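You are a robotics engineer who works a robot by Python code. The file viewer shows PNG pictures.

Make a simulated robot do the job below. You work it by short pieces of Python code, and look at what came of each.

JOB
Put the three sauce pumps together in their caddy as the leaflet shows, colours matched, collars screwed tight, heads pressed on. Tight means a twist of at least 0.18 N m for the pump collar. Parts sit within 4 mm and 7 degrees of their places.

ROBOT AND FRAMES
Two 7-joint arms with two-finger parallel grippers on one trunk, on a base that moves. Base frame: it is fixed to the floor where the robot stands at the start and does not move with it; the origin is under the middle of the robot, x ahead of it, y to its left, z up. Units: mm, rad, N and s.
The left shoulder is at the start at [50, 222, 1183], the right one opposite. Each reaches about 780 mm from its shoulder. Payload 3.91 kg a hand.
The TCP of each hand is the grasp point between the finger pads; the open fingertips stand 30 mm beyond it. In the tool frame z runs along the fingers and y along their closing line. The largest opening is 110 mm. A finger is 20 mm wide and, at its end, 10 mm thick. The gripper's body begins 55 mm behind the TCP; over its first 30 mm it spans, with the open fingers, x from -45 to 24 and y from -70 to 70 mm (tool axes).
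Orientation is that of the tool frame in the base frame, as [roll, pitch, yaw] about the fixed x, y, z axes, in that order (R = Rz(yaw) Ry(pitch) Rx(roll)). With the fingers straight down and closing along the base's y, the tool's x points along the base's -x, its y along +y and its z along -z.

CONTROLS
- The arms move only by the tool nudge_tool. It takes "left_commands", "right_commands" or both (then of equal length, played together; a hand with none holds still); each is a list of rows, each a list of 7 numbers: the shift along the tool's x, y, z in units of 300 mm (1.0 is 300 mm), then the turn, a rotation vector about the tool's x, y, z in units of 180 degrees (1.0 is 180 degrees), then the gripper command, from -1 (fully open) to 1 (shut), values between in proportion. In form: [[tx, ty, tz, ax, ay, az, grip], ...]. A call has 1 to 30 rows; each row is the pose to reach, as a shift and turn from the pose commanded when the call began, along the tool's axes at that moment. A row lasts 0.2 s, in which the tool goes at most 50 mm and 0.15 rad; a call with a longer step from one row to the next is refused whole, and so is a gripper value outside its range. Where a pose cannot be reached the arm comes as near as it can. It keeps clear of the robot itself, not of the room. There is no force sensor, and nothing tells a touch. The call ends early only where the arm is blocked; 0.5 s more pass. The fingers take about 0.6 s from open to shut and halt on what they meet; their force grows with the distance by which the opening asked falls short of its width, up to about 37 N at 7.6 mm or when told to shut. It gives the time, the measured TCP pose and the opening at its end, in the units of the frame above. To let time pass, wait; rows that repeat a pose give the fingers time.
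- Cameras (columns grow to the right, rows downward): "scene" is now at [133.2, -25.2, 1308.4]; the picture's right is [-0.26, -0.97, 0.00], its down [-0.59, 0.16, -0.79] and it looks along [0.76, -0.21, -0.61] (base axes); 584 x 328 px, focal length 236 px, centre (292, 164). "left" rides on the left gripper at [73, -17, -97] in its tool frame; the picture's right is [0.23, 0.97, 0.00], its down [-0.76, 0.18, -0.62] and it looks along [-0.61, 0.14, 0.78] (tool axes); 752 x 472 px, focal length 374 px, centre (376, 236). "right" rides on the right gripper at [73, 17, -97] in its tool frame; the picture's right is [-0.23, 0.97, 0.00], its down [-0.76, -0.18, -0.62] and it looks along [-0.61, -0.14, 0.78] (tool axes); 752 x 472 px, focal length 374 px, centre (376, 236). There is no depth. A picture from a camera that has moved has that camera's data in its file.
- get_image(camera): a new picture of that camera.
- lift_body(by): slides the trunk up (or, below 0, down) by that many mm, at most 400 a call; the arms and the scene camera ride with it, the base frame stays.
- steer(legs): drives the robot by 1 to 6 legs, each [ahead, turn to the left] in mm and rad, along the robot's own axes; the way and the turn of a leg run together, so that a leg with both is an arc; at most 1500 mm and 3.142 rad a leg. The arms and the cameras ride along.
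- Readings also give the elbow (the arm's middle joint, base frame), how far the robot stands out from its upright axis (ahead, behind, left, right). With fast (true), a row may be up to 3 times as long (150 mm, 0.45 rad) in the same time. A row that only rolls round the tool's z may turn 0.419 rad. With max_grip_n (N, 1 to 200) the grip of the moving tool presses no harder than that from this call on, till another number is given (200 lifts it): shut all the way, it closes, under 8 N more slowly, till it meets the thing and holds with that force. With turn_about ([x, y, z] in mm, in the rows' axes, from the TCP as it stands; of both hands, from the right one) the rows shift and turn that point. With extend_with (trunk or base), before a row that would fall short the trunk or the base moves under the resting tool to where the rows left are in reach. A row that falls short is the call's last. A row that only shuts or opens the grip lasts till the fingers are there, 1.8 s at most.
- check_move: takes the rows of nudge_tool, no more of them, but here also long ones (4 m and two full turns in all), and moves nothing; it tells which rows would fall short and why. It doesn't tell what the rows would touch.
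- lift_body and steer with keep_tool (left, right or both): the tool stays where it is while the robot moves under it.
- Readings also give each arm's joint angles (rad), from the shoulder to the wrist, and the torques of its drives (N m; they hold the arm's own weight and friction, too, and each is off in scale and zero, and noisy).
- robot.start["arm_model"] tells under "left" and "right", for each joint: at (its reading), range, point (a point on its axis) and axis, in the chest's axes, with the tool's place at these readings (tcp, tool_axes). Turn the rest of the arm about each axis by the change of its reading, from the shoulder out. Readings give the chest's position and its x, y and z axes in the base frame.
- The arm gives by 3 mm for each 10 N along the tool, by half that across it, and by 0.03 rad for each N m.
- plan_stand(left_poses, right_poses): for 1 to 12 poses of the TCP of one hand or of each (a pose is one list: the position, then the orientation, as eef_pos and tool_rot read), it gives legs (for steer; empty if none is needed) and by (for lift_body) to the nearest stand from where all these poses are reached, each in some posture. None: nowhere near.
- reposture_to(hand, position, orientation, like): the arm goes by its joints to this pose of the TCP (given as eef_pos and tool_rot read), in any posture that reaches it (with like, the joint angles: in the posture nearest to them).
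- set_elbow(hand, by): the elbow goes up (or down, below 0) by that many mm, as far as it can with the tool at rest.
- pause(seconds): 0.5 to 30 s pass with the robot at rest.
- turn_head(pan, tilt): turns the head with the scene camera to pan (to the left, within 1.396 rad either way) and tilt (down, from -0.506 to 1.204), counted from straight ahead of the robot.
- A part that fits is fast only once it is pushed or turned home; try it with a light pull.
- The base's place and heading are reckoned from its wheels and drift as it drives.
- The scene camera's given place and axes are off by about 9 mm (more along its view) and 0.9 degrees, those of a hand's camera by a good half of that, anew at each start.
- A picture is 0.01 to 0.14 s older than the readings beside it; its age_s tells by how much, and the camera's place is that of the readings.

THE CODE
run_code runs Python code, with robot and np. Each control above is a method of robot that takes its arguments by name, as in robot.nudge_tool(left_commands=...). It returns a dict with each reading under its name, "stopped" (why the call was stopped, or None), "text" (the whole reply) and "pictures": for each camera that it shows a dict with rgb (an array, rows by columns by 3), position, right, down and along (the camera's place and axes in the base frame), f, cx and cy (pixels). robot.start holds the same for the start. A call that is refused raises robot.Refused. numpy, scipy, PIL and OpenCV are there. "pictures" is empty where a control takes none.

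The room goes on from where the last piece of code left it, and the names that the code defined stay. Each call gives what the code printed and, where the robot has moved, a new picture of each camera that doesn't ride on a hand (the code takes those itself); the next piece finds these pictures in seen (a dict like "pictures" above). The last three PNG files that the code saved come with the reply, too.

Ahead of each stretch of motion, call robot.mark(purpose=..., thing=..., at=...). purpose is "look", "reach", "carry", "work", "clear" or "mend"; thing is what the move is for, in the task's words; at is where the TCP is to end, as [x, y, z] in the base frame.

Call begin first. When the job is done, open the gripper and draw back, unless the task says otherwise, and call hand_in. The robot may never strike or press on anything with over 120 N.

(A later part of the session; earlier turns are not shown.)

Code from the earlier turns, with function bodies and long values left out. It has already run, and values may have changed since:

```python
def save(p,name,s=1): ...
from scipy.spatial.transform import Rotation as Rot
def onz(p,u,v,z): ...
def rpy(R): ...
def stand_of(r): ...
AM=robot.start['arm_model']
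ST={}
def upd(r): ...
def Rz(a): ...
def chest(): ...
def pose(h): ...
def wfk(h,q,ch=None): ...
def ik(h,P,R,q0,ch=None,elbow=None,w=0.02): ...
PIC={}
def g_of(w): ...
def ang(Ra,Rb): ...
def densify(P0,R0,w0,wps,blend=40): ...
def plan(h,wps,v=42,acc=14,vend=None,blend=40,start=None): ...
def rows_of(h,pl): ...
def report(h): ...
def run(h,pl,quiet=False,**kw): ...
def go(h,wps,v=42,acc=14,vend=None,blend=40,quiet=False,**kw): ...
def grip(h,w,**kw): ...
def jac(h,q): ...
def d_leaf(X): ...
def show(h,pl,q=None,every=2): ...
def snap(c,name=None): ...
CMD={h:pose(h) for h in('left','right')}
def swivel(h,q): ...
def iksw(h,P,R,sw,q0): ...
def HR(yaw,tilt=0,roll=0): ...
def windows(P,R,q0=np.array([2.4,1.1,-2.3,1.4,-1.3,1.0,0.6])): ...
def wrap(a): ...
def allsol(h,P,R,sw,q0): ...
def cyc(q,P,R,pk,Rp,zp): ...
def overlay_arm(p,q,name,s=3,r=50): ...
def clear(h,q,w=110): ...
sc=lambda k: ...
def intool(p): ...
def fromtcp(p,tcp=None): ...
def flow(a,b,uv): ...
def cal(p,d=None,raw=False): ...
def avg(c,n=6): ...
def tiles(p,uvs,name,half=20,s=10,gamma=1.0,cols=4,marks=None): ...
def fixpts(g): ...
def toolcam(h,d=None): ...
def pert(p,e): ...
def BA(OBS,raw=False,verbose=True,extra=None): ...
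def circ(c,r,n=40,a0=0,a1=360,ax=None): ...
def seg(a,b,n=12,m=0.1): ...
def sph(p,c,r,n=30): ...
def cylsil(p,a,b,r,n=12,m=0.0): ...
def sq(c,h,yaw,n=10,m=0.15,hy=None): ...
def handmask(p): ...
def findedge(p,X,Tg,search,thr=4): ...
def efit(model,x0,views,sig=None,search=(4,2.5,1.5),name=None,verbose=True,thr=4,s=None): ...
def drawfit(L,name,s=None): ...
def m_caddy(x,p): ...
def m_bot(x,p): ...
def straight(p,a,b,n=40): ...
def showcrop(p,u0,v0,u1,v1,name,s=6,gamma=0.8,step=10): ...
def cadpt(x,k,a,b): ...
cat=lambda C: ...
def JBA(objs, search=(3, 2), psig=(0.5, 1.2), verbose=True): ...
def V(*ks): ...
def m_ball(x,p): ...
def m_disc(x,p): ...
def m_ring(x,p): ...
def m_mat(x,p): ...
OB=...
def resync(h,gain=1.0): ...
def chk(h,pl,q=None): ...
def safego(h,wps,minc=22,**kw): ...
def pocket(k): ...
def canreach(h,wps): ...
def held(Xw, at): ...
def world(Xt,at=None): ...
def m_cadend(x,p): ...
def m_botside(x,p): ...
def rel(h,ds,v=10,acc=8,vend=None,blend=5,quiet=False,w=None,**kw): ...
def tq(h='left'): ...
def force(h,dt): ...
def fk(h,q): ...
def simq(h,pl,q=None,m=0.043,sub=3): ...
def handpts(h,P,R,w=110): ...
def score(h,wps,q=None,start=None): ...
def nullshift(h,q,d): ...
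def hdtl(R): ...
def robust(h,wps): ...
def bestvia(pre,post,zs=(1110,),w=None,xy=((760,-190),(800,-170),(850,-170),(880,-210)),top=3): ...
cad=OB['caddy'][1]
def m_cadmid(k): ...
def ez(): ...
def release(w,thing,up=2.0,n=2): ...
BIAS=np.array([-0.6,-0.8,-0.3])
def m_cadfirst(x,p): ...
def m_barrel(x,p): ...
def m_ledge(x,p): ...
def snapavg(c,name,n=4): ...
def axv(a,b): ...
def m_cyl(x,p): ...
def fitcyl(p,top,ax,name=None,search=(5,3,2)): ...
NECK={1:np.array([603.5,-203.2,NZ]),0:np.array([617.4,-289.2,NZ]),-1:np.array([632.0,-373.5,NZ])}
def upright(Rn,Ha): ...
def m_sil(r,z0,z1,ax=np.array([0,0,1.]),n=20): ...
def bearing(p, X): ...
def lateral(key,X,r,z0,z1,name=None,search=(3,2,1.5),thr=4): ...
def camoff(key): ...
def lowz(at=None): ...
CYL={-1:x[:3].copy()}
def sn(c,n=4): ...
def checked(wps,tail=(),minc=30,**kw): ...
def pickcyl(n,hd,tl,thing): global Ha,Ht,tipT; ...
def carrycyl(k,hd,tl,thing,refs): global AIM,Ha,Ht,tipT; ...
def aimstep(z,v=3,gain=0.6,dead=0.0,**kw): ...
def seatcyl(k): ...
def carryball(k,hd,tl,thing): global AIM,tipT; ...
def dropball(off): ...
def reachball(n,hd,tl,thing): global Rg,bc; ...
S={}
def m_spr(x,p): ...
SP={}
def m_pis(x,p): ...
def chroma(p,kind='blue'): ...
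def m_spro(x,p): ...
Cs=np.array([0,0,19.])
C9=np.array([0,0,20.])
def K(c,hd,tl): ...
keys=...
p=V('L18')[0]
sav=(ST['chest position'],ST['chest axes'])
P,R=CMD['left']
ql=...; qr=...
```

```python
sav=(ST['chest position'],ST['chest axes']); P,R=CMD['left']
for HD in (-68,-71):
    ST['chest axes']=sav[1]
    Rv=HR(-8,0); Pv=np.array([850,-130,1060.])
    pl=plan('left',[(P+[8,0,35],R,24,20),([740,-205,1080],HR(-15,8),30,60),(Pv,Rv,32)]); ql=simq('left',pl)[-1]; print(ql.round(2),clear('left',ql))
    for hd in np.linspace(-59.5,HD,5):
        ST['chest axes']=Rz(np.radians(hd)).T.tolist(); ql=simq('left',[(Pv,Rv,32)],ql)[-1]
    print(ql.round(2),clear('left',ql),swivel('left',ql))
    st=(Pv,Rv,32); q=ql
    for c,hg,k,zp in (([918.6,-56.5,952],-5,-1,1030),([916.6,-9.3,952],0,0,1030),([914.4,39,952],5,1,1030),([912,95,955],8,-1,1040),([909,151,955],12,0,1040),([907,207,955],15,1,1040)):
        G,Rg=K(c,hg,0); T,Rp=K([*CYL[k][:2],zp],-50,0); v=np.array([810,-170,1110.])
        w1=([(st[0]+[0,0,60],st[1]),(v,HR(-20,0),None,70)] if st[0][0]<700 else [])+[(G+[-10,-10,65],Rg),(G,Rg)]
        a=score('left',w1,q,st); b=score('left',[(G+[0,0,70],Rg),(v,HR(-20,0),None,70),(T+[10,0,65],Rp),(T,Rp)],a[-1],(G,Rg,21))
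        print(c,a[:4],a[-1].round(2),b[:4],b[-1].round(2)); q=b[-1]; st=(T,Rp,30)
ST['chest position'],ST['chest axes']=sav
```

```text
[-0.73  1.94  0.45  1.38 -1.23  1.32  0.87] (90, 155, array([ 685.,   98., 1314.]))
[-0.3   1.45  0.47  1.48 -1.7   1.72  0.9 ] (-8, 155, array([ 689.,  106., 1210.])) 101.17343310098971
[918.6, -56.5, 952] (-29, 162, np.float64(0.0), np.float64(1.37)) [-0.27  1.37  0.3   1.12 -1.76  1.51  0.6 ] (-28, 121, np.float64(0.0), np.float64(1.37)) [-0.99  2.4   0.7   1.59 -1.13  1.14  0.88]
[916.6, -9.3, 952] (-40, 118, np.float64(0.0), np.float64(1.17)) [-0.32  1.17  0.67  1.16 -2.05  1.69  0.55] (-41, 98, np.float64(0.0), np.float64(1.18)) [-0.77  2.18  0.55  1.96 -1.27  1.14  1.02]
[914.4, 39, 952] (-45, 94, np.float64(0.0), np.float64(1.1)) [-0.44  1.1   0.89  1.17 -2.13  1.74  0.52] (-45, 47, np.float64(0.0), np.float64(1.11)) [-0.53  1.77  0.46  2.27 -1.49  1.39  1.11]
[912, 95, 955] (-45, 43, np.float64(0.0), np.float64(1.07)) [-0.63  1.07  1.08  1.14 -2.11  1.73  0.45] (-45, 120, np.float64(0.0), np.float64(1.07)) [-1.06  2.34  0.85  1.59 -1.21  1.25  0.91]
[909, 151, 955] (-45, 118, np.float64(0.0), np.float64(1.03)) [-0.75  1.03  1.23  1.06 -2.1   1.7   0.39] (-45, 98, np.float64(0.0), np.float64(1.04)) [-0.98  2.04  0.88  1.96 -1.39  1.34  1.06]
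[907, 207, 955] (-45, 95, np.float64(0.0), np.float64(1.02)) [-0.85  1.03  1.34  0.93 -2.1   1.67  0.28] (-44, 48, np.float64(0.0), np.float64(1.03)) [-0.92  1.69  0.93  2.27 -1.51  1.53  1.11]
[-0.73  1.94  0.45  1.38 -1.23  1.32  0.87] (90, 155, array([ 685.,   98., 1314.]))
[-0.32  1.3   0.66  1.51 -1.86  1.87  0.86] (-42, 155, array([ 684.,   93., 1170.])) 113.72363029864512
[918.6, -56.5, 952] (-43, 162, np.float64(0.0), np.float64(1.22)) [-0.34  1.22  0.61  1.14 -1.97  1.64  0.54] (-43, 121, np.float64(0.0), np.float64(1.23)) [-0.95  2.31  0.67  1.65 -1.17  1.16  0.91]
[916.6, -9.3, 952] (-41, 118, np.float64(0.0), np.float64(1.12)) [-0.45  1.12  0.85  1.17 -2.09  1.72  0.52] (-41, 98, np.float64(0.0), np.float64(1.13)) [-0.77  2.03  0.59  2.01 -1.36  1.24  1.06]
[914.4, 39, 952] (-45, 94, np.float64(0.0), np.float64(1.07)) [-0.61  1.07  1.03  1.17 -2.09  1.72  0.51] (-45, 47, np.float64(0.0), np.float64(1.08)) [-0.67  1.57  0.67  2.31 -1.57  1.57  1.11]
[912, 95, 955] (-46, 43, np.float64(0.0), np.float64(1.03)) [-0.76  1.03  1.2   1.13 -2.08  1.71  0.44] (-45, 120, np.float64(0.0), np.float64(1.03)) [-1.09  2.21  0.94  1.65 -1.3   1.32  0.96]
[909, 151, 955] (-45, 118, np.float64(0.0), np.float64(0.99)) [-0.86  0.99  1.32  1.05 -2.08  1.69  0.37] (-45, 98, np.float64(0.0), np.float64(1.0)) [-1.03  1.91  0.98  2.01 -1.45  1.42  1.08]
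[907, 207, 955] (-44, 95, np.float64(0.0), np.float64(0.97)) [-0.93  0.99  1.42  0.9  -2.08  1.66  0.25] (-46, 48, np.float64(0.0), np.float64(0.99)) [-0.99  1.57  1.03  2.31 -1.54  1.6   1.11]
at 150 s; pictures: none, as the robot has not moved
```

```python
sav=(ST['chest position'],ST['chest axes']); P,R=CMD['left']
for HD in (-68,-71):
  for sw in (35,22):
    ST['chest axes']=sav[1]
    ql=simq('left',plan('left',[(P+[8,0,35],R,24,20),([740,-205,1080],HR(-15,8),30,60),(Pv,Rv,32)]))[-1]; z0=clear('left',ql)[2][2]
    ql,e=iksw('left',Pv,Rv,sw,ql); print(HD,sw,ql.round(2),clear('left',ql),z0)
    for hd in np.linspace(-59.5,HD,5):
        ST['chest axes']=Rz(np.radians(hd)).T.tolist(); ql=simq('left',[(Pv,Rv,32)],ql)[-1]
    print(ql.round(2),clear('left',ql),swivel('left',ql))
    st=(Pv,Rv,32); q=ql
    for c,hg,k,zp in (([918.6,-56.5,952],-5,-1,1030),([916.6,-9.3,952],0,0,1030),([914.4,39,952],5,1,1030),([912,95,955],8,-1,1040),([909,151,955],12,0,1040),([907,207,955],15,1,1040)):
        G,Rg=K(c,hg,0); T,Rp=K([*CYL[k][:2],zp],-50,0); v=np.array([810,-170,1110.])
        w1=([(st[0]+[0,0,60],st[1]),(v,HR(-20,0),None,70)] if st[0][0]<700 else [])+[(G+[-10,-10,65],Rg),(G,Rg)]
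        a=score('left',w1,q,st); b=score('left',[(G+[0,0,70],Rg),(v,HR(-20,0),None,70),(T+[10,0,65],Rp),(T,Rp)],a[-1],(G,Rg,21))
        print('  ',c,a[0],a[2],a[3],a[-1].round(2),b[0],b[2],b[3],b[-1].round(2)); q=b[-1]; st=(T,Rp,30)
ST['chest position'],ST['chest axes']=sav
```

```text
-68 35 [-0.61  2.27 -0.08  1.38 -0.73  1.03  0.66] (135, 155, array([ 663.,   44., 1385.])) 1314.0
[-0.27  2.18 -0.45  1.48 -0.79  1.01  0.66] (137, 155, array([ 665.,   41., 1391.])) 36.80416590583045
   [918.6, -56.5, 952] 87 0.0 1.88 [-0.48  1.88 -0.35  1.12 -0.85  1.01  0.45] 92 0.0 1.9 [-0.89  2.52  0.48  1.59 -0.94  1.01  0.79]
   [916.6, -9.3, 952] 73 0.0 1.77 [ 0.19  1.77 -0.85  1.16 -1.08  1.09  0.54] 78 0.0 1.79 [-0.66  2.33  0.34  1.96 -1.12  0.98  0.95]
   [914.4, 39, 952] 84 0.0 1.84 [ 0.37  1.84 -1.13  1.17 -0.97  1.03  0.5 ] 81 0.0 1.86 [-0.3   2.06  0.08  2.27 -1.35  1.09  1.06]
   [912, 95, 955] 80 0.0 1.89 [ 0.54  1.89 -1.39  1.14 -0.88  1.02  0.4 ] 91 0.0 1.91 [-0.89  2.49  0.54  1.59 -0.98  1.07  0.81]
   [909, 151, 955] 80 0.0 1.89 [ 0.73  1.92 -1.62  1.06 -0.83  1.03  0.32] 84 0.0 1.85 [-0.67  2.26  0.43  1.96 -1.17  1.07  0.98]
   [907, 207, 955] 68 0.0 1.81 [ 0.92  1.93 -1.83  0.93 -0.79  1.08  0.21] 72 0.0 1.79 [-0.31  1.93  0.19  2.27 -1.39  1.25  1.08]
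-68 22 [-0.65  2.41 -0.24  1.38 -0.48  0.95  0.52] (137, 155, array([ 651.,   12., 1403.])) 1314.0
[-0.39  2.32 -0.53  1.48 -0.51  0.91  0.5 ] (141, 155, array([ 653.,    4., 1413.])) 22.846852037302803
   [918.6, -56.5, 952] 102 0.0 2.0 [-0.62  2.   -0.43  1.12 -0.56  0.92  0.33] 107 0.0 2.02 [-0.89  2.52  0.48  1.59 -0.94  1.01  0.79]
   [916.6, -9.3, 952] 73 0.0 1.77 [ 0.19  1.77 -0.85  1.16 -1.08  1.09  0.54] 78 0.0 1.79 [-0.66  2.33  0.34  1.96 -1.12  0.98  0.95]
   [914.4, 39, 952] 84 0.0 1.84 [ 0.37  1.84 -1.13  1.17 -0.97  1.03  0.5 ] 81 0.0 1.86 [-0.3   2.06  0.08  2.27 -1.35  1.09  1.06]
   [912, 95, 955] 80 0.0 1.89 [ 0.54  1.89 -1.39  1.14 -0.88  1.02  0.4 ] 91 0.0 1.91 [-0.89  2.49  0.54  1.59 -0.98  1.07  0.81]
   [909, 151, 955] 80 0.0 1.89 [ 0.73  1.92 -1.62  1.06 -0.83  1.03  0.32] 84 0.0 1.85 [-0.67  2.26  0.43  1.96 -1.17  1.07  0.98]
   [907, 207, 955] 68 0.0 1.81 [ 0.92  1.93 -1.83  0.93 -0.79  1.08  0.21] 72 0.0 1.79 [-0.31  1.93  0.19  2.27 -1.39  1.25  1.08]
-71 35 [-0.61  2.27 -0.08  1.38 -0.73  1.03  0.66] (135, 155, array([ 663.,   44., 1385.])) 1314.0
[-0.15  2.17 -0.6   1.51 -0.78  0.99  0.64] (138, 155, array([ 663.,   36., 1395.])) 36.182047427331526
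   [918.6, -56.5, 952] 89 0.0 1.86 [-0.23  1.86 -0.62  1.14 -0.85  0.99  0.44] 95 0.0 1.88 [-0.8   2.52  0.33  1.65 -0.86  0.94  0.76]
   [916.6, -9.3, 952] 90 0.0 1.85 [ 0.19  1.85 -1.01  1.17 -0.9   1.    0.46] 94 0.0 1.87 [-0.54  2.37  0.16  2.01 -1.05  0.88  0.9 ]
   [914.4, 39, 952] 98 0.0 1.89 [ 0.35  1.89 -1.26  1.17 -0.82  0.97  0.42] 81 0.0 1.91 [-0.17  2.23 -0.16  2.31 -1.24  0.9   0.99]
   [912, 95, 955] 80 0.0 1.94 [ 0.52  1.94 -1.5   1.13 -0.74  0.97  0.32] 100 0.0 1.96 [-0.79  2.49  0.37  1.65 -0.9   0.99  0.78]
   [909, 151, 955] 87 0.0 1.96 [ 0.71  1.96 -1.73  1.05 -0.7   0.99  0.23] 91 0.0 1.98 [-0.52  2.32  0.21  2.01 -1.09  0.96  0.93]
   [907, 207, 955] 74 0.0 1.96 [ 0.92  1.96 -1.95  0.9  -0.66  1.06  0.13] 78 0.0 1.98 [-0.1   2.14 -0.14  2.31 -1.27  1.02  1.01]
-71 22 [-0.65  2.41 -0.24  1.38 -0.48  0.95  0.52] (137, 155, array([ 651.,   12., 1403.])) 1314.0
[-0.3   2.3  -0.65  1.51 -0.52  0.9   0.48] (141, 155, array([ 653.,   -1., 1416.])) 22.678680037280806
   [918.6, -56.5, 952] 103 0.0 1.96 [-0.45  1.96 -0.61  1.14 -0.58  0.91  0.32] 108 0.0 1.98 [-0.8   2.52  0.33  1.65 -0.86  0.94  0.76]
   [916.6, -9.3, 952] 90 0.0 1.85 [ 0.19  1.85 -1.01  1.17 -0.9   1.    0.46] 94 0.0 1.87 [-0.54  2.37  0.16  2.01 -1.05  0.88  0.9 ]
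   [914.4, 39, 952] 98 0.0 1.89 [ 0.35  1.89 -1.26  1.17 -0.82  0.97  0.42] 81 0.0 1.91 [-0.17  2.23 -0.16  2.31 -1.24  0.9   0.99]
   [912, 95, 955] 80 0.0 1.94 [ 0.52  1.94 -1.5   1.13 -0.74  0.97  0.32] 100 0.0 1.96 [-0.79  2.49  0.37  1.65 -0.9   0.99  0.78]
   [909, 151, 955] 87 0.0 1.96 [ 0.71  1.96 -1.73  1.05 -0.7   0.99  0.23] 91 0.0 1.98 [-0.52  2.32  0.21  2.01 -1.09  0.96  0.93]
   [907, 207, 955] 74 0.0 1.96 [ 0.92  1.96 -1.95  0.9  -0.66  1.06  0.13] 78 0.0 1.98 [-0.1   2.14 -0.14  2.31 -1.27  1.02  1.01]
at 150 s; pictures: none, as the robot has not moved
```

```python
import inspect
names=['upd','pose','plan','run','go','rel','grip','release','safego','checked','robust','score','show','canreach','bestvia','simq','clear','swivel','iksw','resync','report','ez','tq','force','lowz','held','world','aimstep','HR','K','upright']
print({k:v for k,v in ST.items() if k not in('text',)})
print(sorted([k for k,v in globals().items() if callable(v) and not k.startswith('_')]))
for c in ('scene','left','right'):
    k=sn(c); print(k); save(PIC[k],c+'.png',2 if c=='scene' else 1.5)
```

```text
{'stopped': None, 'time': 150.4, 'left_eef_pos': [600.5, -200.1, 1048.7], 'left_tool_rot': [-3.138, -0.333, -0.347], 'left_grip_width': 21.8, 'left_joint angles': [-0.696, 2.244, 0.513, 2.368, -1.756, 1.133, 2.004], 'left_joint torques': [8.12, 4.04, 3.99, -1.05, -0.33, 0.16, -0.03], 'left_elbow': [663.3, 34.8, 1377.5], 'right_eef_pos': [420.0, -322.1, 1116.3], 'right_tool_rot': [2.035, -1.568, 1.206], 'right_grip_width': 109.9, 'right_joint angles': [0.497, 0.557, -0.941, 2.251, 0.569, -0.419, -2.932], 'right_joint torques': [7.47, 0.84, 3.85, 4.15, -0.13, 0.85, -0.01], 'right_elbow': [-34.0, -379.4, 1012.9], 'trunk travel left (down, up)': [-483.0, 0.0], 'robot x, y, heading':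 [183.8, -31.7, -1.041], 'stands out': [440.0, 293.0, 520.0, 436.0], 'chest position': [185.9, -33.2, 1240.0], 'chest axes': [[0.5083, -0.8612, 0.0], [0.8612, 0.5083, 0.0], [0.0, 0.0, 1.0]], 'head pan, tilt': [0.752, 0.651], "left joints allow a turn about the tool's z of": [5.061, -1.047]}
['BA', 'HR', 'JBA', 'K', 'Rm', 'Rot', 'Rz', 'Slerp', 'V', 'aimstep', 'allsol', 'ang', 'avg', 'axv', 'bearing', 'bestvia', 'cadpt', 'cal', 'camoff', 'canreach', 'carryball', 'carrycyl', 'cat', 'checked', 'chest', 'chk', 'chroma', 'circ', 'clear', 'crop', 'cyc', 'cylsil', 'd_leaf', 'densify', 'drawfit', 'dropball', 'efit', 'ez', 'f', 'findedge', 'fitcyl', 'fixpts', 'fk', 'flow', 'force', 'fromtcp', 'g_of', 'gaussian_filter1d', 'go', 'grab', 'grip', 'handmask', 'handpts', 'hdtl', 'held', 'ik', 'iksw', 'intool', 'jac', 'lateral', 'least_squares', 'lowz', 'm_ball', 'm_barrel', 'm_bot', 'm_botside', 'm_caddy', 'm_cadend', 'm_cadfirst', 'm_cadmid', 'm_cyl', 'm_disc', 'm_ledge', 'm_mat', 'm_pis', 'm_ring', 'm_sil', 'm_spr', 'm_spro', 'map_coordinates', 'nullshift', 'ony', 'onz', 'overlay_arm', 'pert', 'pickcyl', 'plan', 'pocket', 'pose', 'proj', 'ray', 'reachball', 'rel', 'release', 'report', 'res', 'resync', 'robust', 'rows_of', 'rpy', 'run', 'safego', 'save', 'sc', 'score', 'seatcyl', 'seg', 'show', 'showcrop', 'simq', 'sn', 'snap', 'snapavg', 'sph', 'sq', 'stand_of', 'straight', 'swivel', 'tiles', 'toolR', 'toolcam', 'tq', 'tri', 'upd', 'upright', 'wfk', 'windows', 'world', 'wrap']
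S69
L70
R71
at 150 s; pictures: scene.png, left.png, right.png
```

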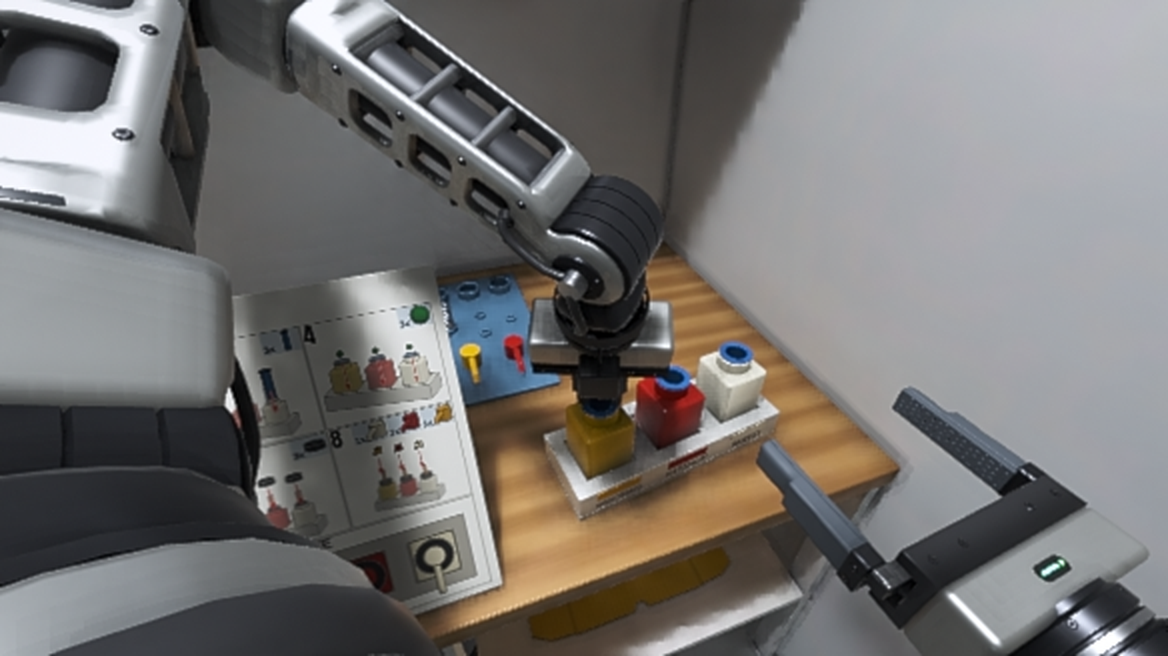

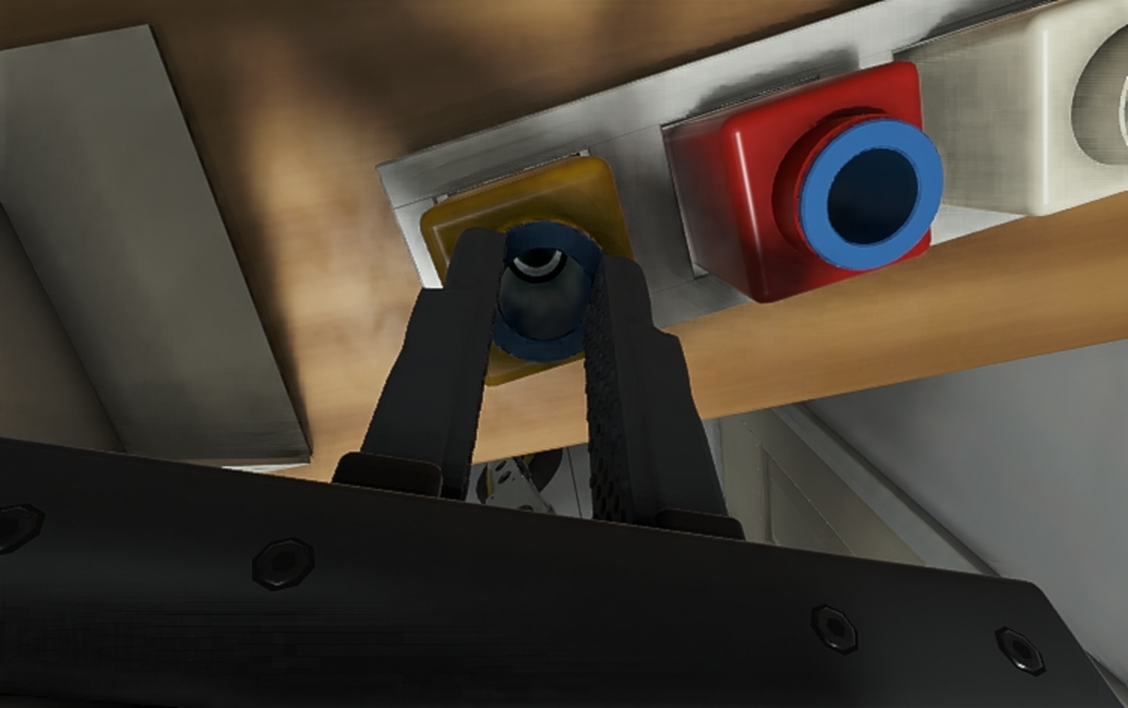

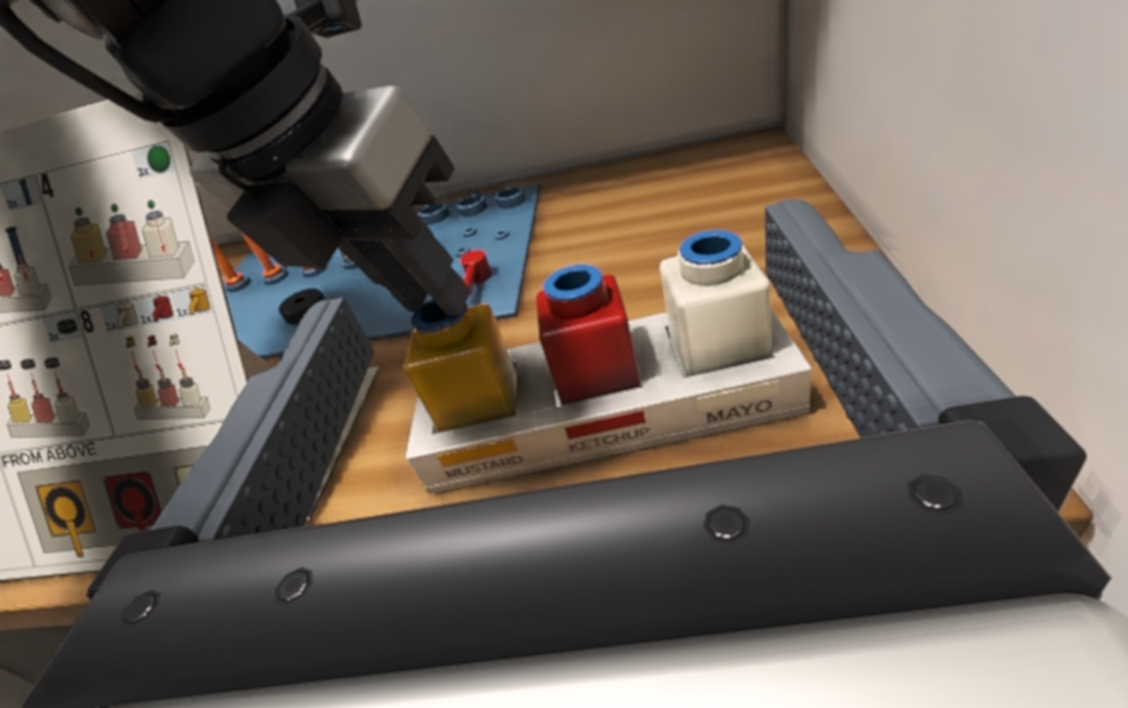

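```python
P,R=CMD['left']; Pv=np.array([850,-130,1060.]); Rv=HR(-8,0)
robot.mark(purpose='reach',thing='spring',at=[918.6,-56.5,975])
safego('left',[(P+[8,0,35],R,24,20),([740,-205,1080],HR(-15,8),30,60),(Pv,Rv,32)])
print('swivel',swivel('left',ST['left_joint angles']),ST['left_elbow'],ST['left_joint angles'])
kA=sn('left'); kAr=sn('right'); kAs=sn('scene'); save(PIC[kA],'left.png',2); print(kA,kAr,kAs)
q=np.array(ST['left_joint angles'])
for sw in (50,45,40,35,30,25,20):
    qq,e=iksw('left',*CMD['left'],sw,q); print(sw,round(swivel('left',qq)),qq.round(2),clear('left',qq,32))
```

```text
rows 11 clear arm/hand [76 48] ik err 0.0 q end [-0.73  1.94  0.45  1.38 -1.23  1.32  0.87] elbow [ 685.   98. 1314.]
left t 153.1 at [ 849.7 -132.  1059.5] err [-0.3 -2.  -0.5] rot [-5.2 -4.3  0.6] w 31.5 elbow [684.9, 100.1, 1313.9] q [-0.749, 1.932, 0.466, 1.375, -1.244, 1.318, 0.869] stopped None
   clear now (90, 156) chest z 1242.7
swivel 66.65179521050558 [684.9, 100.1, 1313.9] [-0.749, 1.932, 0.466, 1.375, -1.244, 1.318, 0.869]
L72 R73 S74
50 50 [-0.63  2.11  0.13  1.37 -0.99  1.16  0.78] (125, 155, array([ 675.,   74., 1356.]))
45 45 [-0.62  2.16  0.06  1.37 -0.91  1.11  0.75] (131, 155, array([ 671.,   65., 1367.]))
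40 40 [-0.62  2.22 -0.01  1.37 -0.82  1.07  0.71] (134, 155, array([ 667.,   54., 1377.]))
35 35 [-0.62  2.27 -0.08  1.37 -0.73  1.03  0.66] (135, 155, array([ 663.,   43., 1386.]))
30 30 [-0.63  2.32 -0.14  1.37 -0.64  0.99  0.61] (136, 155, array([ 659.,   32., 1394.]))
25 25 [-0.65  2.38 -0.2   1.37 -0.54  0.96  0.55] (137, 155, array([ 654.,   19., 1400.]))
20 20 [-0.66  2.43 -0.26  1.37 -0.44  0.94  0.49] (138, 155, array([ 649.,    7., 1406.]))
at 153 s; pictures: scene, left.png
```

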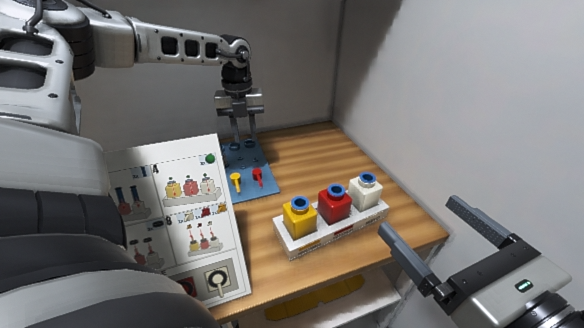

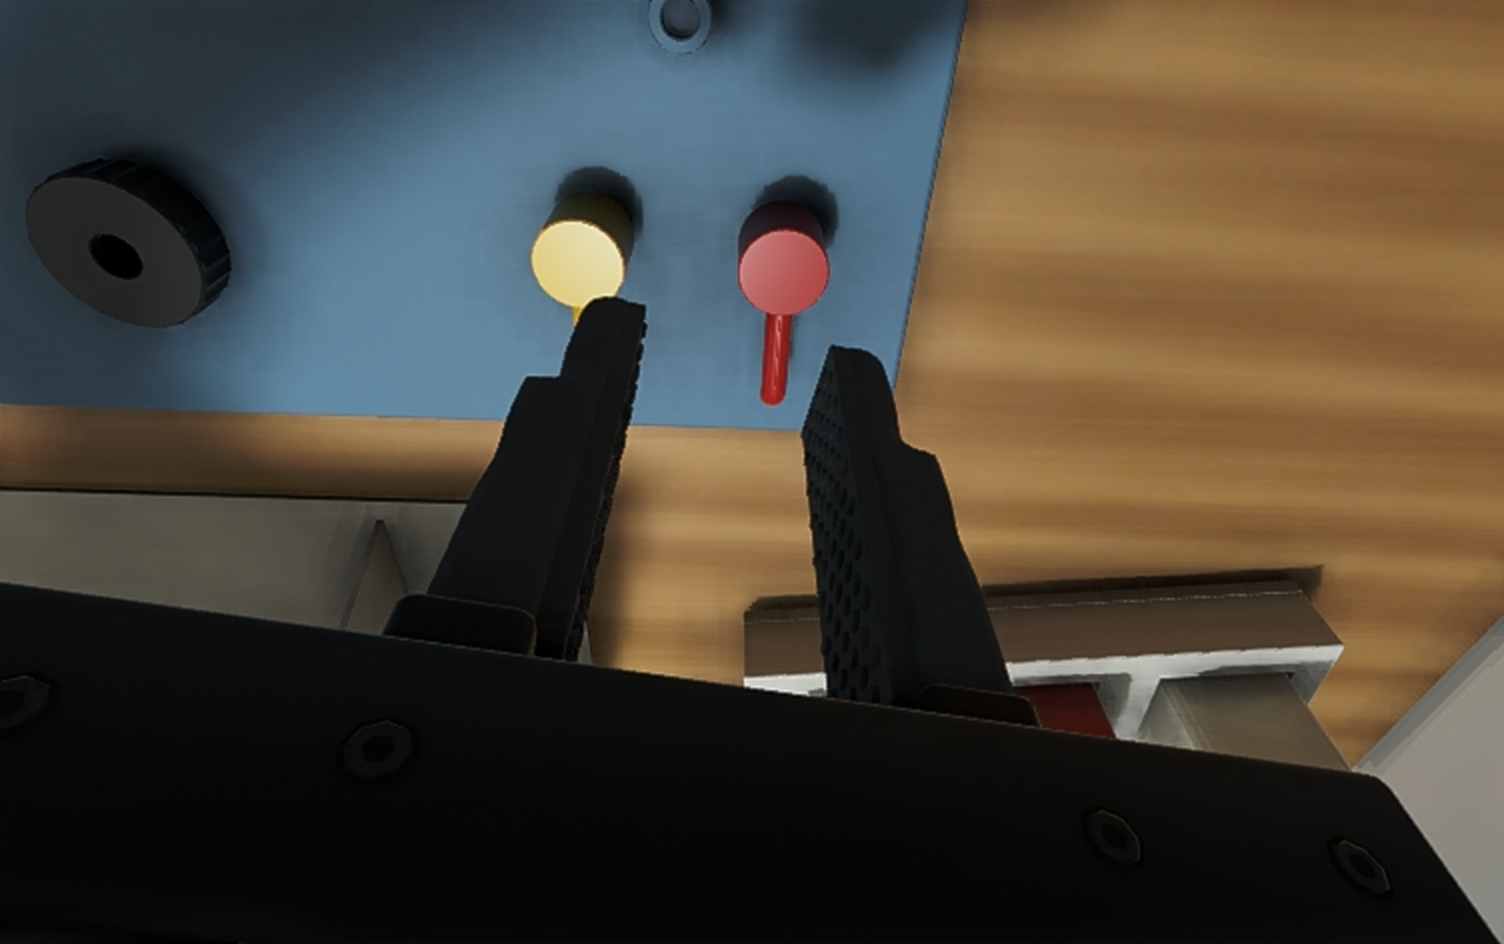

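```python
r=upd(robot.set_elbow(hand='left',by=80)); print(r['text'][:600])
print('swivel',swivel('left',ST['left_joint angles']),ST['left_elbow'],pose('left')[0]-CMD['left'][0])
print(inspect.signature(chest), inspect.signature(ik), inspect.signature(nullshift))
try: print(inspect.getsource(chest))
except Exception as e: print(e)
```

```text
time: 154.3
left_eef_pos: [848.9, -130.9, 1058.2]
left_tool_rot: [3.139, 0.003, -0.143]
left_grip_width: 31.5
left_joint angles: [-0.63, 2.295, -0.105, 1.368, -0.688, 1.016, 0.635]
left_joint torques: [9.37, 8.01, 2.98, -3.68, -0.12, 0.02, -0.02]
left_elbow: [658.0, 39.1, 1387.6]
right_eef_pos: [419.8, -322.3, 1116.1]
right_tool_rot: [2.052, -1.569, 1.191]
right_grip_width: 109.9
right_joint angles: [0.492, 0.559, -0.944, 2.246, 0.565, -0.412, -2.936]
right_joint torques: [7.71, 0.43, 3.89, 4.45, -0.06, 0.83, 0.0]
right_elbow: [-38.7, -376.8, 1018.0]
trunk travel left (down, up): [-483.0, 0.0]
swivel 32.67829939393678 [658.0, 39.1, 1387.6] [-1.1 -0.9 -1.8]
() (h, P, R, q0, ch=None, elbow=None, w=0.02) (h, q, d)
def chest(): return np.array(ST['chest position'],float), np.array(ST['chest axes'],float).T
at 154 s; pictures: scene
```

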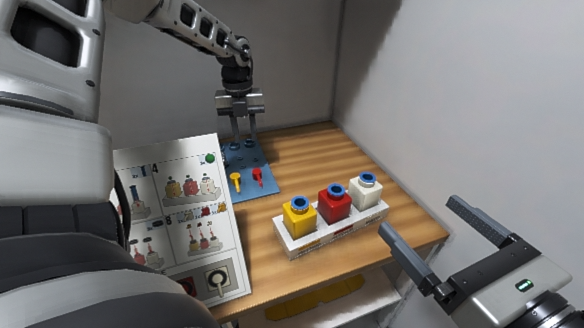

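```python
ST0=dict(ST); c0,C0=chest()
qL=np.array(ST['left_joint angles']); qR=np.array(ST['right_joint angles'])
PL,RL,_=wfk('left',qL); PR,RR,_=wfk('right',qR)
for a in np.arange(-1.15,-11.6,-1.15):
    ST['chest axes']=(Rz(np.radians(a))@C0).T.tolist()
    qL=simq('left',[(PL,RL,32)],qL)[-1]; qR=simq('right',[(PR,RR,110)],qR)[-1]
    print(round(a,1),clear('left',qL,32),qL.round(2),'| R elbow',wfk('right',qR)[2][3].round(),qR.round(2),round(np.linalg.norm(wfk('right',qR)[0]-PR),1))
ST.update(ST0); print(AM['right']['range'])
```

```text
-1.2 (135, 155, array([ 661.,   38., 1389.])) [-0.59  2.28 -0.14  1.38 -0.7   1.01  0.64] | R elbow [ -39. -376. 1018.] [ 0.52  0.55 -0.97  2.23  0.58 -0.41 -2.94] 0.0
-2.3 (135, 155, array([ 662.,   38., 1390.])) [-0.55  2.26 -0.19  1.4  -0.71  1.01  0.64] | R elbow [ -40. -374. 1019.] [ 0.54  0.53 -0.99  2.21  0.6  -0.4  -2.95] 0.0
-3.4 (136, 155, array([ 662.,   38., 1391.])) [-0.51  2.24 -0.23  1.41 -0.72  1.01  0.64] | R elbow [ -40. -373. 1021.] [ 0.56  0.52 -1.01  2.2   0.61 -0.39 -2.96] 0.0
-4.6 (136, 155, array([ 662.,   37., 1392.])) [-0.46  2.23 -0.28  1.43 -0.72  1.    0.64] | R elbow [ -41. -373. 1023.] [ 0.59  0.5  -1.04  2.18  0.62 -0.39 -2.96] 0.0
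-5.8 (136, 155, array([ 663.,   37., 1393.])) [-0.42  2.22 -0.33  1.44 -0.73  1.    0.64] | R elbow [ -42. -372. 1026.] [ 0.61  0.49 -1.06  2.17  0.63 -0.38 -2.96] 0.0
-6.9 (136, 155, array([ 663.,   36., 1394.])) [-0.37  2.21 -0.38  1.45 -0.74  0.99  0.64] | R elbow [ -43. -372. 1028.] [ 0.64  0.48 -1.09  2.15  0.64 -0.37 -2.96] 0.0
-8.0 (137, 155, array([ 662.,   34., 1395.])) [-0.33  2.2  -0.43  1.47 -0.74  0.99  0.63] | R elbow [ -44. -371. 1031.] [ 0.66  0.47 -1.11  2.13  0.65 -0.36 -2.96] 0.0
-9.2 (137, 155, array([ 662.,   33., 1396.])) [-0.28  2.19 -0.48  1.48 -0.74  0.98  0.63] | R elbow [ -45. -370. 1034.] [ 0.69  0.45 -1.14  2.12  0.66 -0.34 -2.96] 0.0
-10.4 (137, 155, array([ 661.,   31., 1398.])) [-0.24  2.19 -0.54  1.49 -0.74  0.98  0.62] | R elbow [ -46. -370. 1036.] [ 0.71  0.44 -1.16  2.1   0.68 -0.33 -2.96] 0.0
-11.5 (137, 155, array([ 661.,   29., 1399.])) [-0.19  2.19 -0.6   1.5  -0.73  0.97  0.61] | R elbow [ -47. -369. 1040.] [ 0.74  0.42 -1.19  2.08  0.69 -0.32 -2.96] 0.0
[[-1.15192, 2.96706], [-0.40143, 2.56563], [-2.56563, 2.56563], [0.03491, 2.51327], [-2.86234, 2.86234], [-2.00713, 2.00713], [-3.00197, 3.00197]]
at 154 s; pictures: none, as the robot has not moved
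```

```python
kA=sn('left'); kAr=sn('right'); kAs=sn('scene')
r=upd(robot.steer(legs=[[0,float(np.radians(-11.5))]],keep_tool='both')); print(r['text'])
kB=sn('left'); kBr=sn('right'); kBs=sn('scene'); save(PIC[kB],'left.png',1.5); save(PIC[kBr],'right.png',1.5)
print(kA,kAr,kAs,kB,kBr,kBs)
for h in ('left','right'):
    P,R=pose(h); print(h,P-CMD[h][0],Rot.from_matrix(R@CMD[h][1].T).as_rotvec()*1000)
```

```text
time: 157.1
left_eef_pos: [848.5, -129.7, 1059.1]
left_tool_rot: [3.141, -0.005, -0.136]
left_grip_width: 31.5
left_joint angles: [-0.197, 2.206, -0.604, 1.504, -0.717, 0.96, 0.609]
left_joint torques: [4.97, 12.76, 3.52, -3.8, -0.09, 0.0, 0.03]
left_elbow: [657.6, 25.7, 1402.2]
right_eef_pos: [420.1, -321.9, 1117.8]
right_tool_rot: [0.639, -1.57, 2.608]
right_grip_width: 109.9
right_joint angles: [0.723, 0.415, -1.168, 2.086, 0.73, -0.33, -3.004]
right_joint torques: [9.13, -0.5, 4.32, 3.67, 0.0, 0.94, -0.05]
right_elbow: [-44.3, -369.1, 1032.1]
trunk travel left (down, up): [-483.0, 0.0]
robot x, y, heading: [181.1, -32.2, -1.233]
stands out: [420.0, 293.0, 694.0, 390.0]
chest position: [183.9, -32.5, 1241.5]
chest axes: [[0.3281, -0.9446, 0.0], [0.9446, 0.3281, 0.0], [0.0, 0.0, 1.0]]
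head pan, tilt: [0.752, 0.651]
L75 R76 S77 L78 R79 S80
left [-1.5  0.3 -0.9] [-1.274 -4.871  3.625]
right [-0.5  0.7  1.1] [ 4.075 -2.391  6.002]
at 157 s; pictures: scene, left.png, right.png
```

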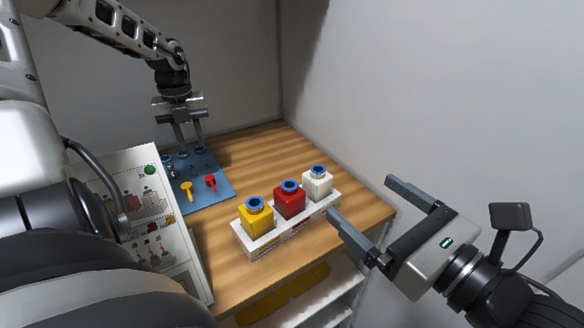

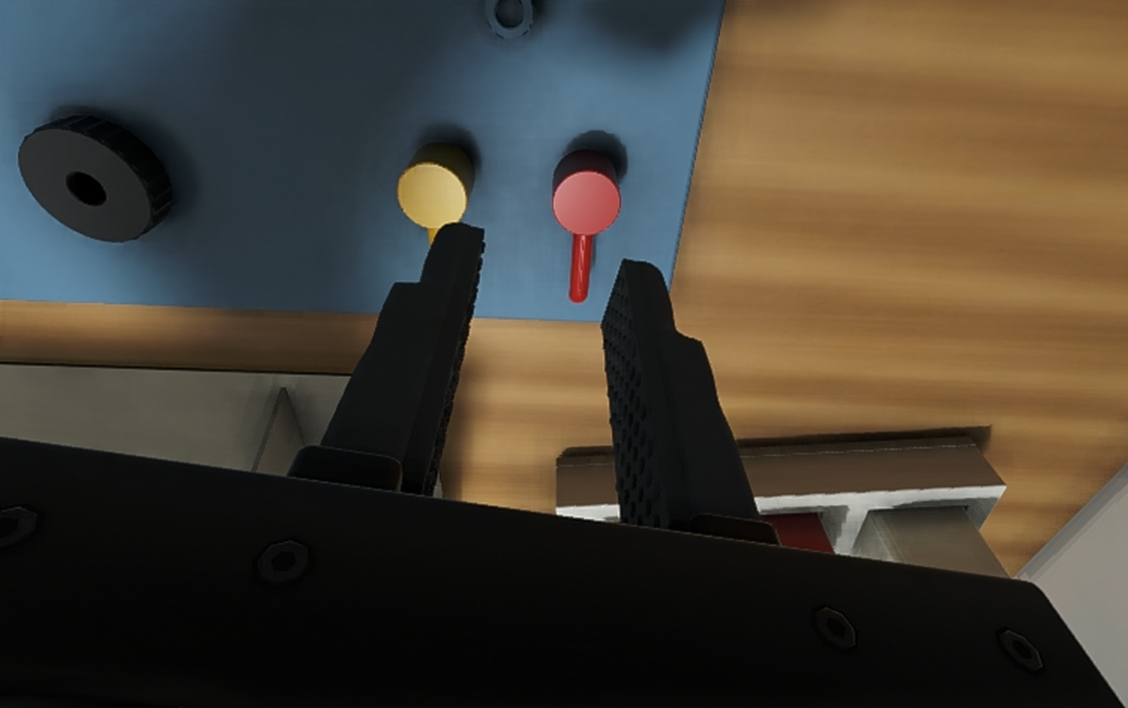

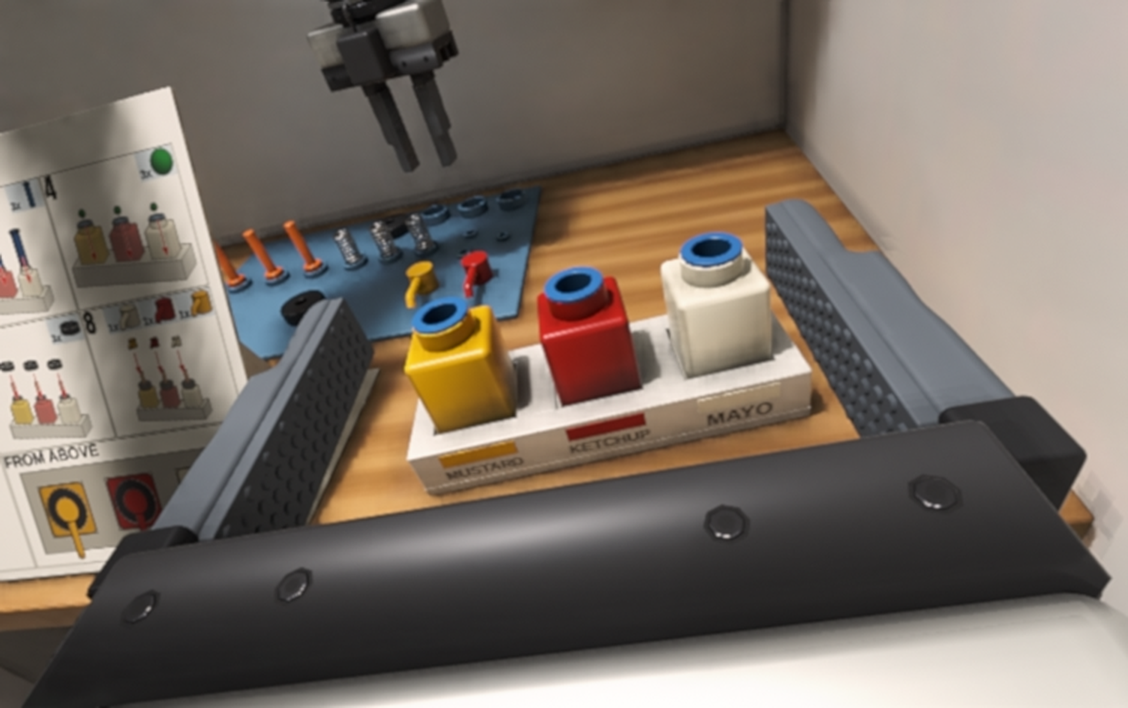

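```python
for k in ('L72','L75','L78'):
    print(k)
    efit(m_disc,OB['rhead'][1],V(k),[5,5,.05,.2],search=(8,4,2)); efit(m_ring,OB['colF'][1],V(k),[5,5,.05,.2,.2],search=(8,4,2),thr=2)
for k in ('R71','R73','R76','R79','S69','S74','S77','S80'):
    print(k,efit(m_caddy,cad,V(k),[5,5,.01,1,.01,.01,.01,.01],search=(4,2,1.5),verbose=False)[:4])
```

```text
L72
fit [ 828.48 -149.26  932.94   13.61] sd [0.08 0.08 0.05 0.05] n [30] med px 0.17
fit [811.92  56.94 923.92  24.04   7.24] sd [0.07 0.07 0.05 0.06 0.06] n [50] med px 0.08
L75
fit [ 828.25 -146.94  932.94   13.53] sd [0.08 0.08 0.05 0.05] n [30] med px 0.2
fit [812.73  58.14 923.92  23.92   7.23] sd [0.07 0.07 0.05 0.06 0.06] n [50] med px 0.11
L78
fit [ 828.11 -145.8   932.94   13.51] sd [0.08 0.08 0.05 0.05] n [30] med px 0.17
fit [811.69  59.66 923.92  23.99   7.22] sd [0.07 0.07 0.05 0.06 0.06] n [50] med px 0.17
R71 [ 617.898 -287.92   941.166    9.559]
R73 [ 617.835 -288.08   941.165    9.562]
R76 [ 618.057 -287.144  941.166    9.557]
R79 [ 618.17  -286.272  941.167    9.574]
S69 [ 617.727 -287.693  941.166    9.612]
S74 [ 618.048 -287.923  941.166    9.519]
S77 [ 618.046 -287.83   941.166    9.488]
S80 [ 618.737 -286.812  941.166    9.622]
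at 157 s; pictures: none, as the robot has not moved
```

```python
DR=np.array([0.3,1.0,0])
cad=np.array(cad,float); cad[:2]+=DR[:2]
for k in CYL: CYL[k]=np.array(CYL[k],float)+DR
for k in NECK: NECK[k]=np.array(NECK[k],float)+DR
for k in OB: OB[k][1][:2]+=DR[:2]
SPR={1:np.array([918.6,-56.5,952])+DR,2:np.array([916.6,-9.3,952])+DR,3:np.array([914.4,39.0,952])+DR}
print(CYL,NECK)
Rg=HR(-3,0); G=SPR[1]+[0,0,16]-BIAS
robot.mark(purpose='reach',thing='spring',at=G.tolist())
checked([(G+[-8,-8,65],Rg,34,30),(G+[0,0,30],Rg,34)],[(G,Rg)])
k=sn('left'); kr=sn('right'); save(PIC[k],'left.png',2); print(k,kr)
```

```text
{-1: array([ 633.172, -372.752, 1016.089]), 0: array([ 617.735, -288.836, 1016.421]), 1: array([ 604.259, -201.487, 1017.152])} {1: array([ 603.8, -202.2, 1013. ]), 0: array([ 617.7, -288.2, 1013. ]), -1: array([ 632.3, -372.5, 1013. ])}
(86, 162, 0.1, 7, 0.11, array([-0.339,  1.868, -0.563,  1.114, -0.786,  0.973,  0.437]))
every row is in reach
rows 7 clear arm/hand [107 160] ik err 0.1 q end [-0.26  1.94 -0.64  1.14 -0.74  1.01  0.42] elbow [ 690.   48. 1330.]
left t 158.9 at [919.3 -54.4 997.2] err [-0.2  0.3 -1.1] rot [-4.8 -3.8 -1.6] w 33.6 elbow [690.0, 50.6, 1331.5] q [-0.229, 1.939, -0.668, 1.155, -0.742, 1.0, 0.424] stopped None
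   clear now (108, 230) chest z 1241.5
L81 R82
at 159 s; pictures: scene, left.png
```

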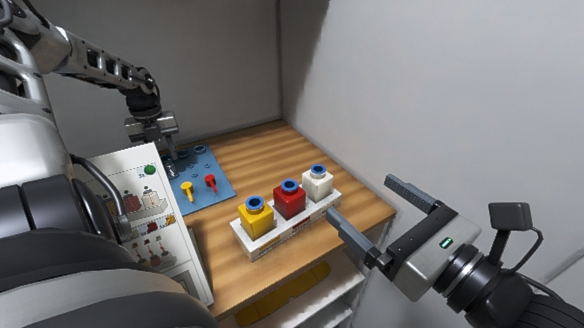

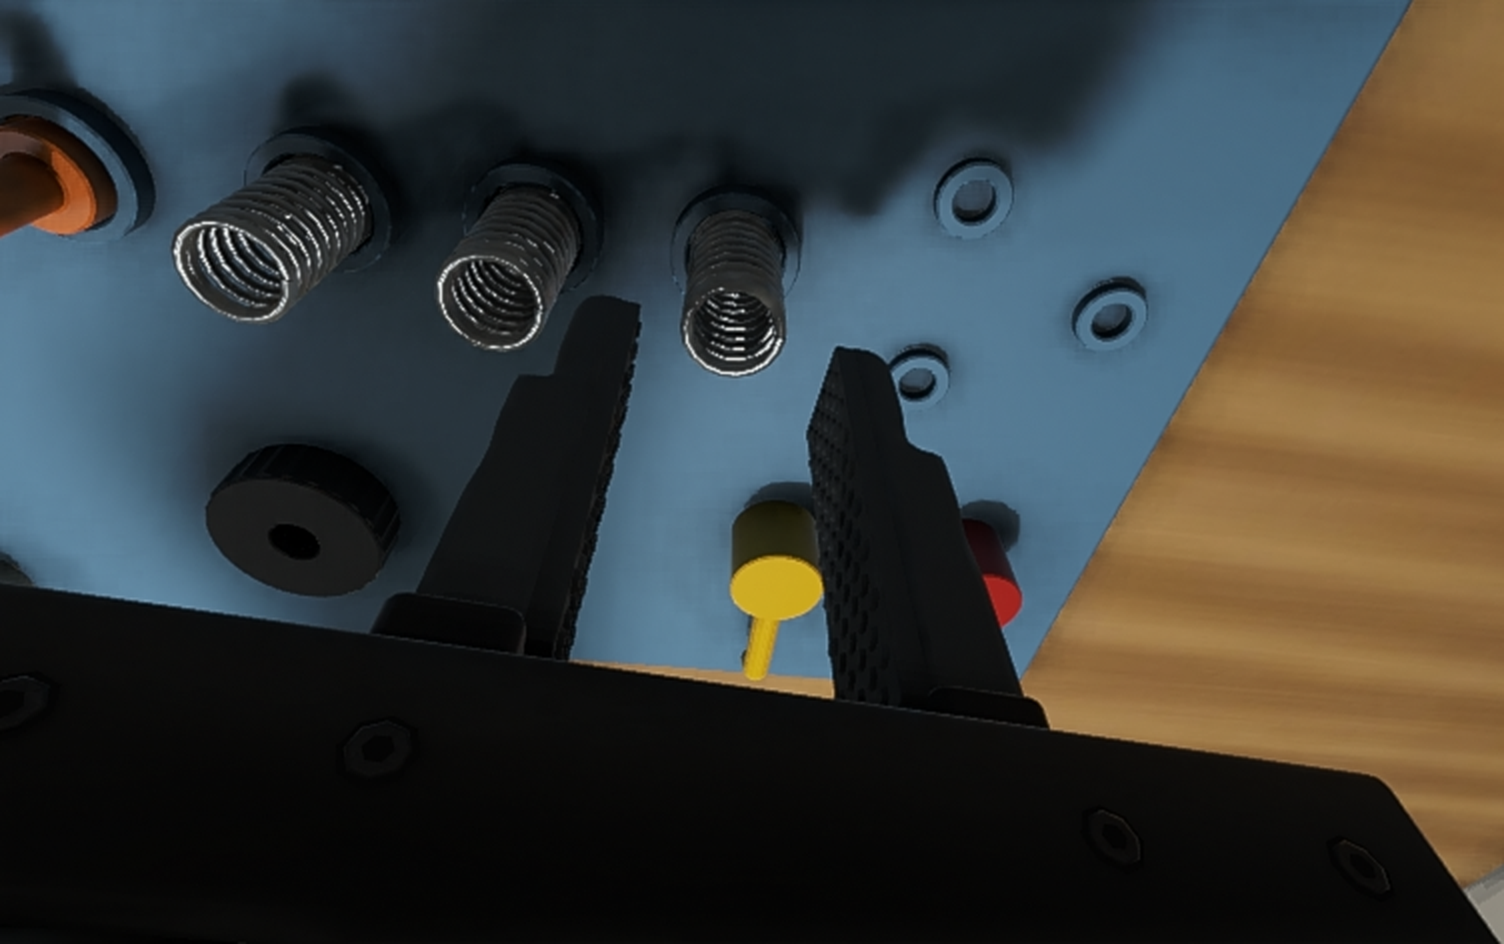

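```python
p=V('L81')[0]
showcrop(PIC['L81'],200,70,420,200,'c.png',s=7,gamma=0.6)
def m_spr2(x,p):
    c=np.array([x[0],x[1],x[3]]); d=(c-p['position'])[:2]; a=np.degrees(np.arctan2(d[1],d[0]))
    return cylsil(p,[x[0],x[1],918],[x[0],x[1],948],x[2],24)+[circ(c-[0,0,1],x[2],24,a-85,a+85)]
for n in (1,2,3):
    efit(m_spr2,[*SPR[n][:2],10.5,952],[p],[3,3,1,2],search=(5,3,2),name='f%d.png'%n if n==1 else None,thr=2)
# holder rings
def m_hold(x,p): return [circ([x[0],x[1],x[2]],x[3],40)]
for n in (1,2,3): efit(m_hold,[*SPR[n][:2],912,15.5],[p],[3,3,2,2],search=(5,3,2),name='g%d.png'%n if n==1 else None,thr=2)
```

```text
fit [920.31 -55.22  10.54 951.68] sd [0.94 0.14 0.15 1.87] n [72] med px 0.27
fit [918.16  -8.2   10.65 951.77] sd [0.96 0.5  0.15 1.84] n [68] med px 0.15
fit [915.67  39.27  10.62 951.62] sd [0.93 1.08 0.14 1.74] n [72] med px 0.23
fit [918.89 -55.54 911.99  15.39] sd [0.77 0.13 1.92 0.18] n [40] med px 0.28
fit [916.13  -7.02 912.32  16.04] sd [0.79 0.42 1.9  0.18] n [39] med px 0.18
fit [914.14  41.24 912.42  15.92] sd [0.78 0.91 1.83 0.17] n [40] med px 0.18
at 159 s; pictures: c.png, f1.png, g1.png
```

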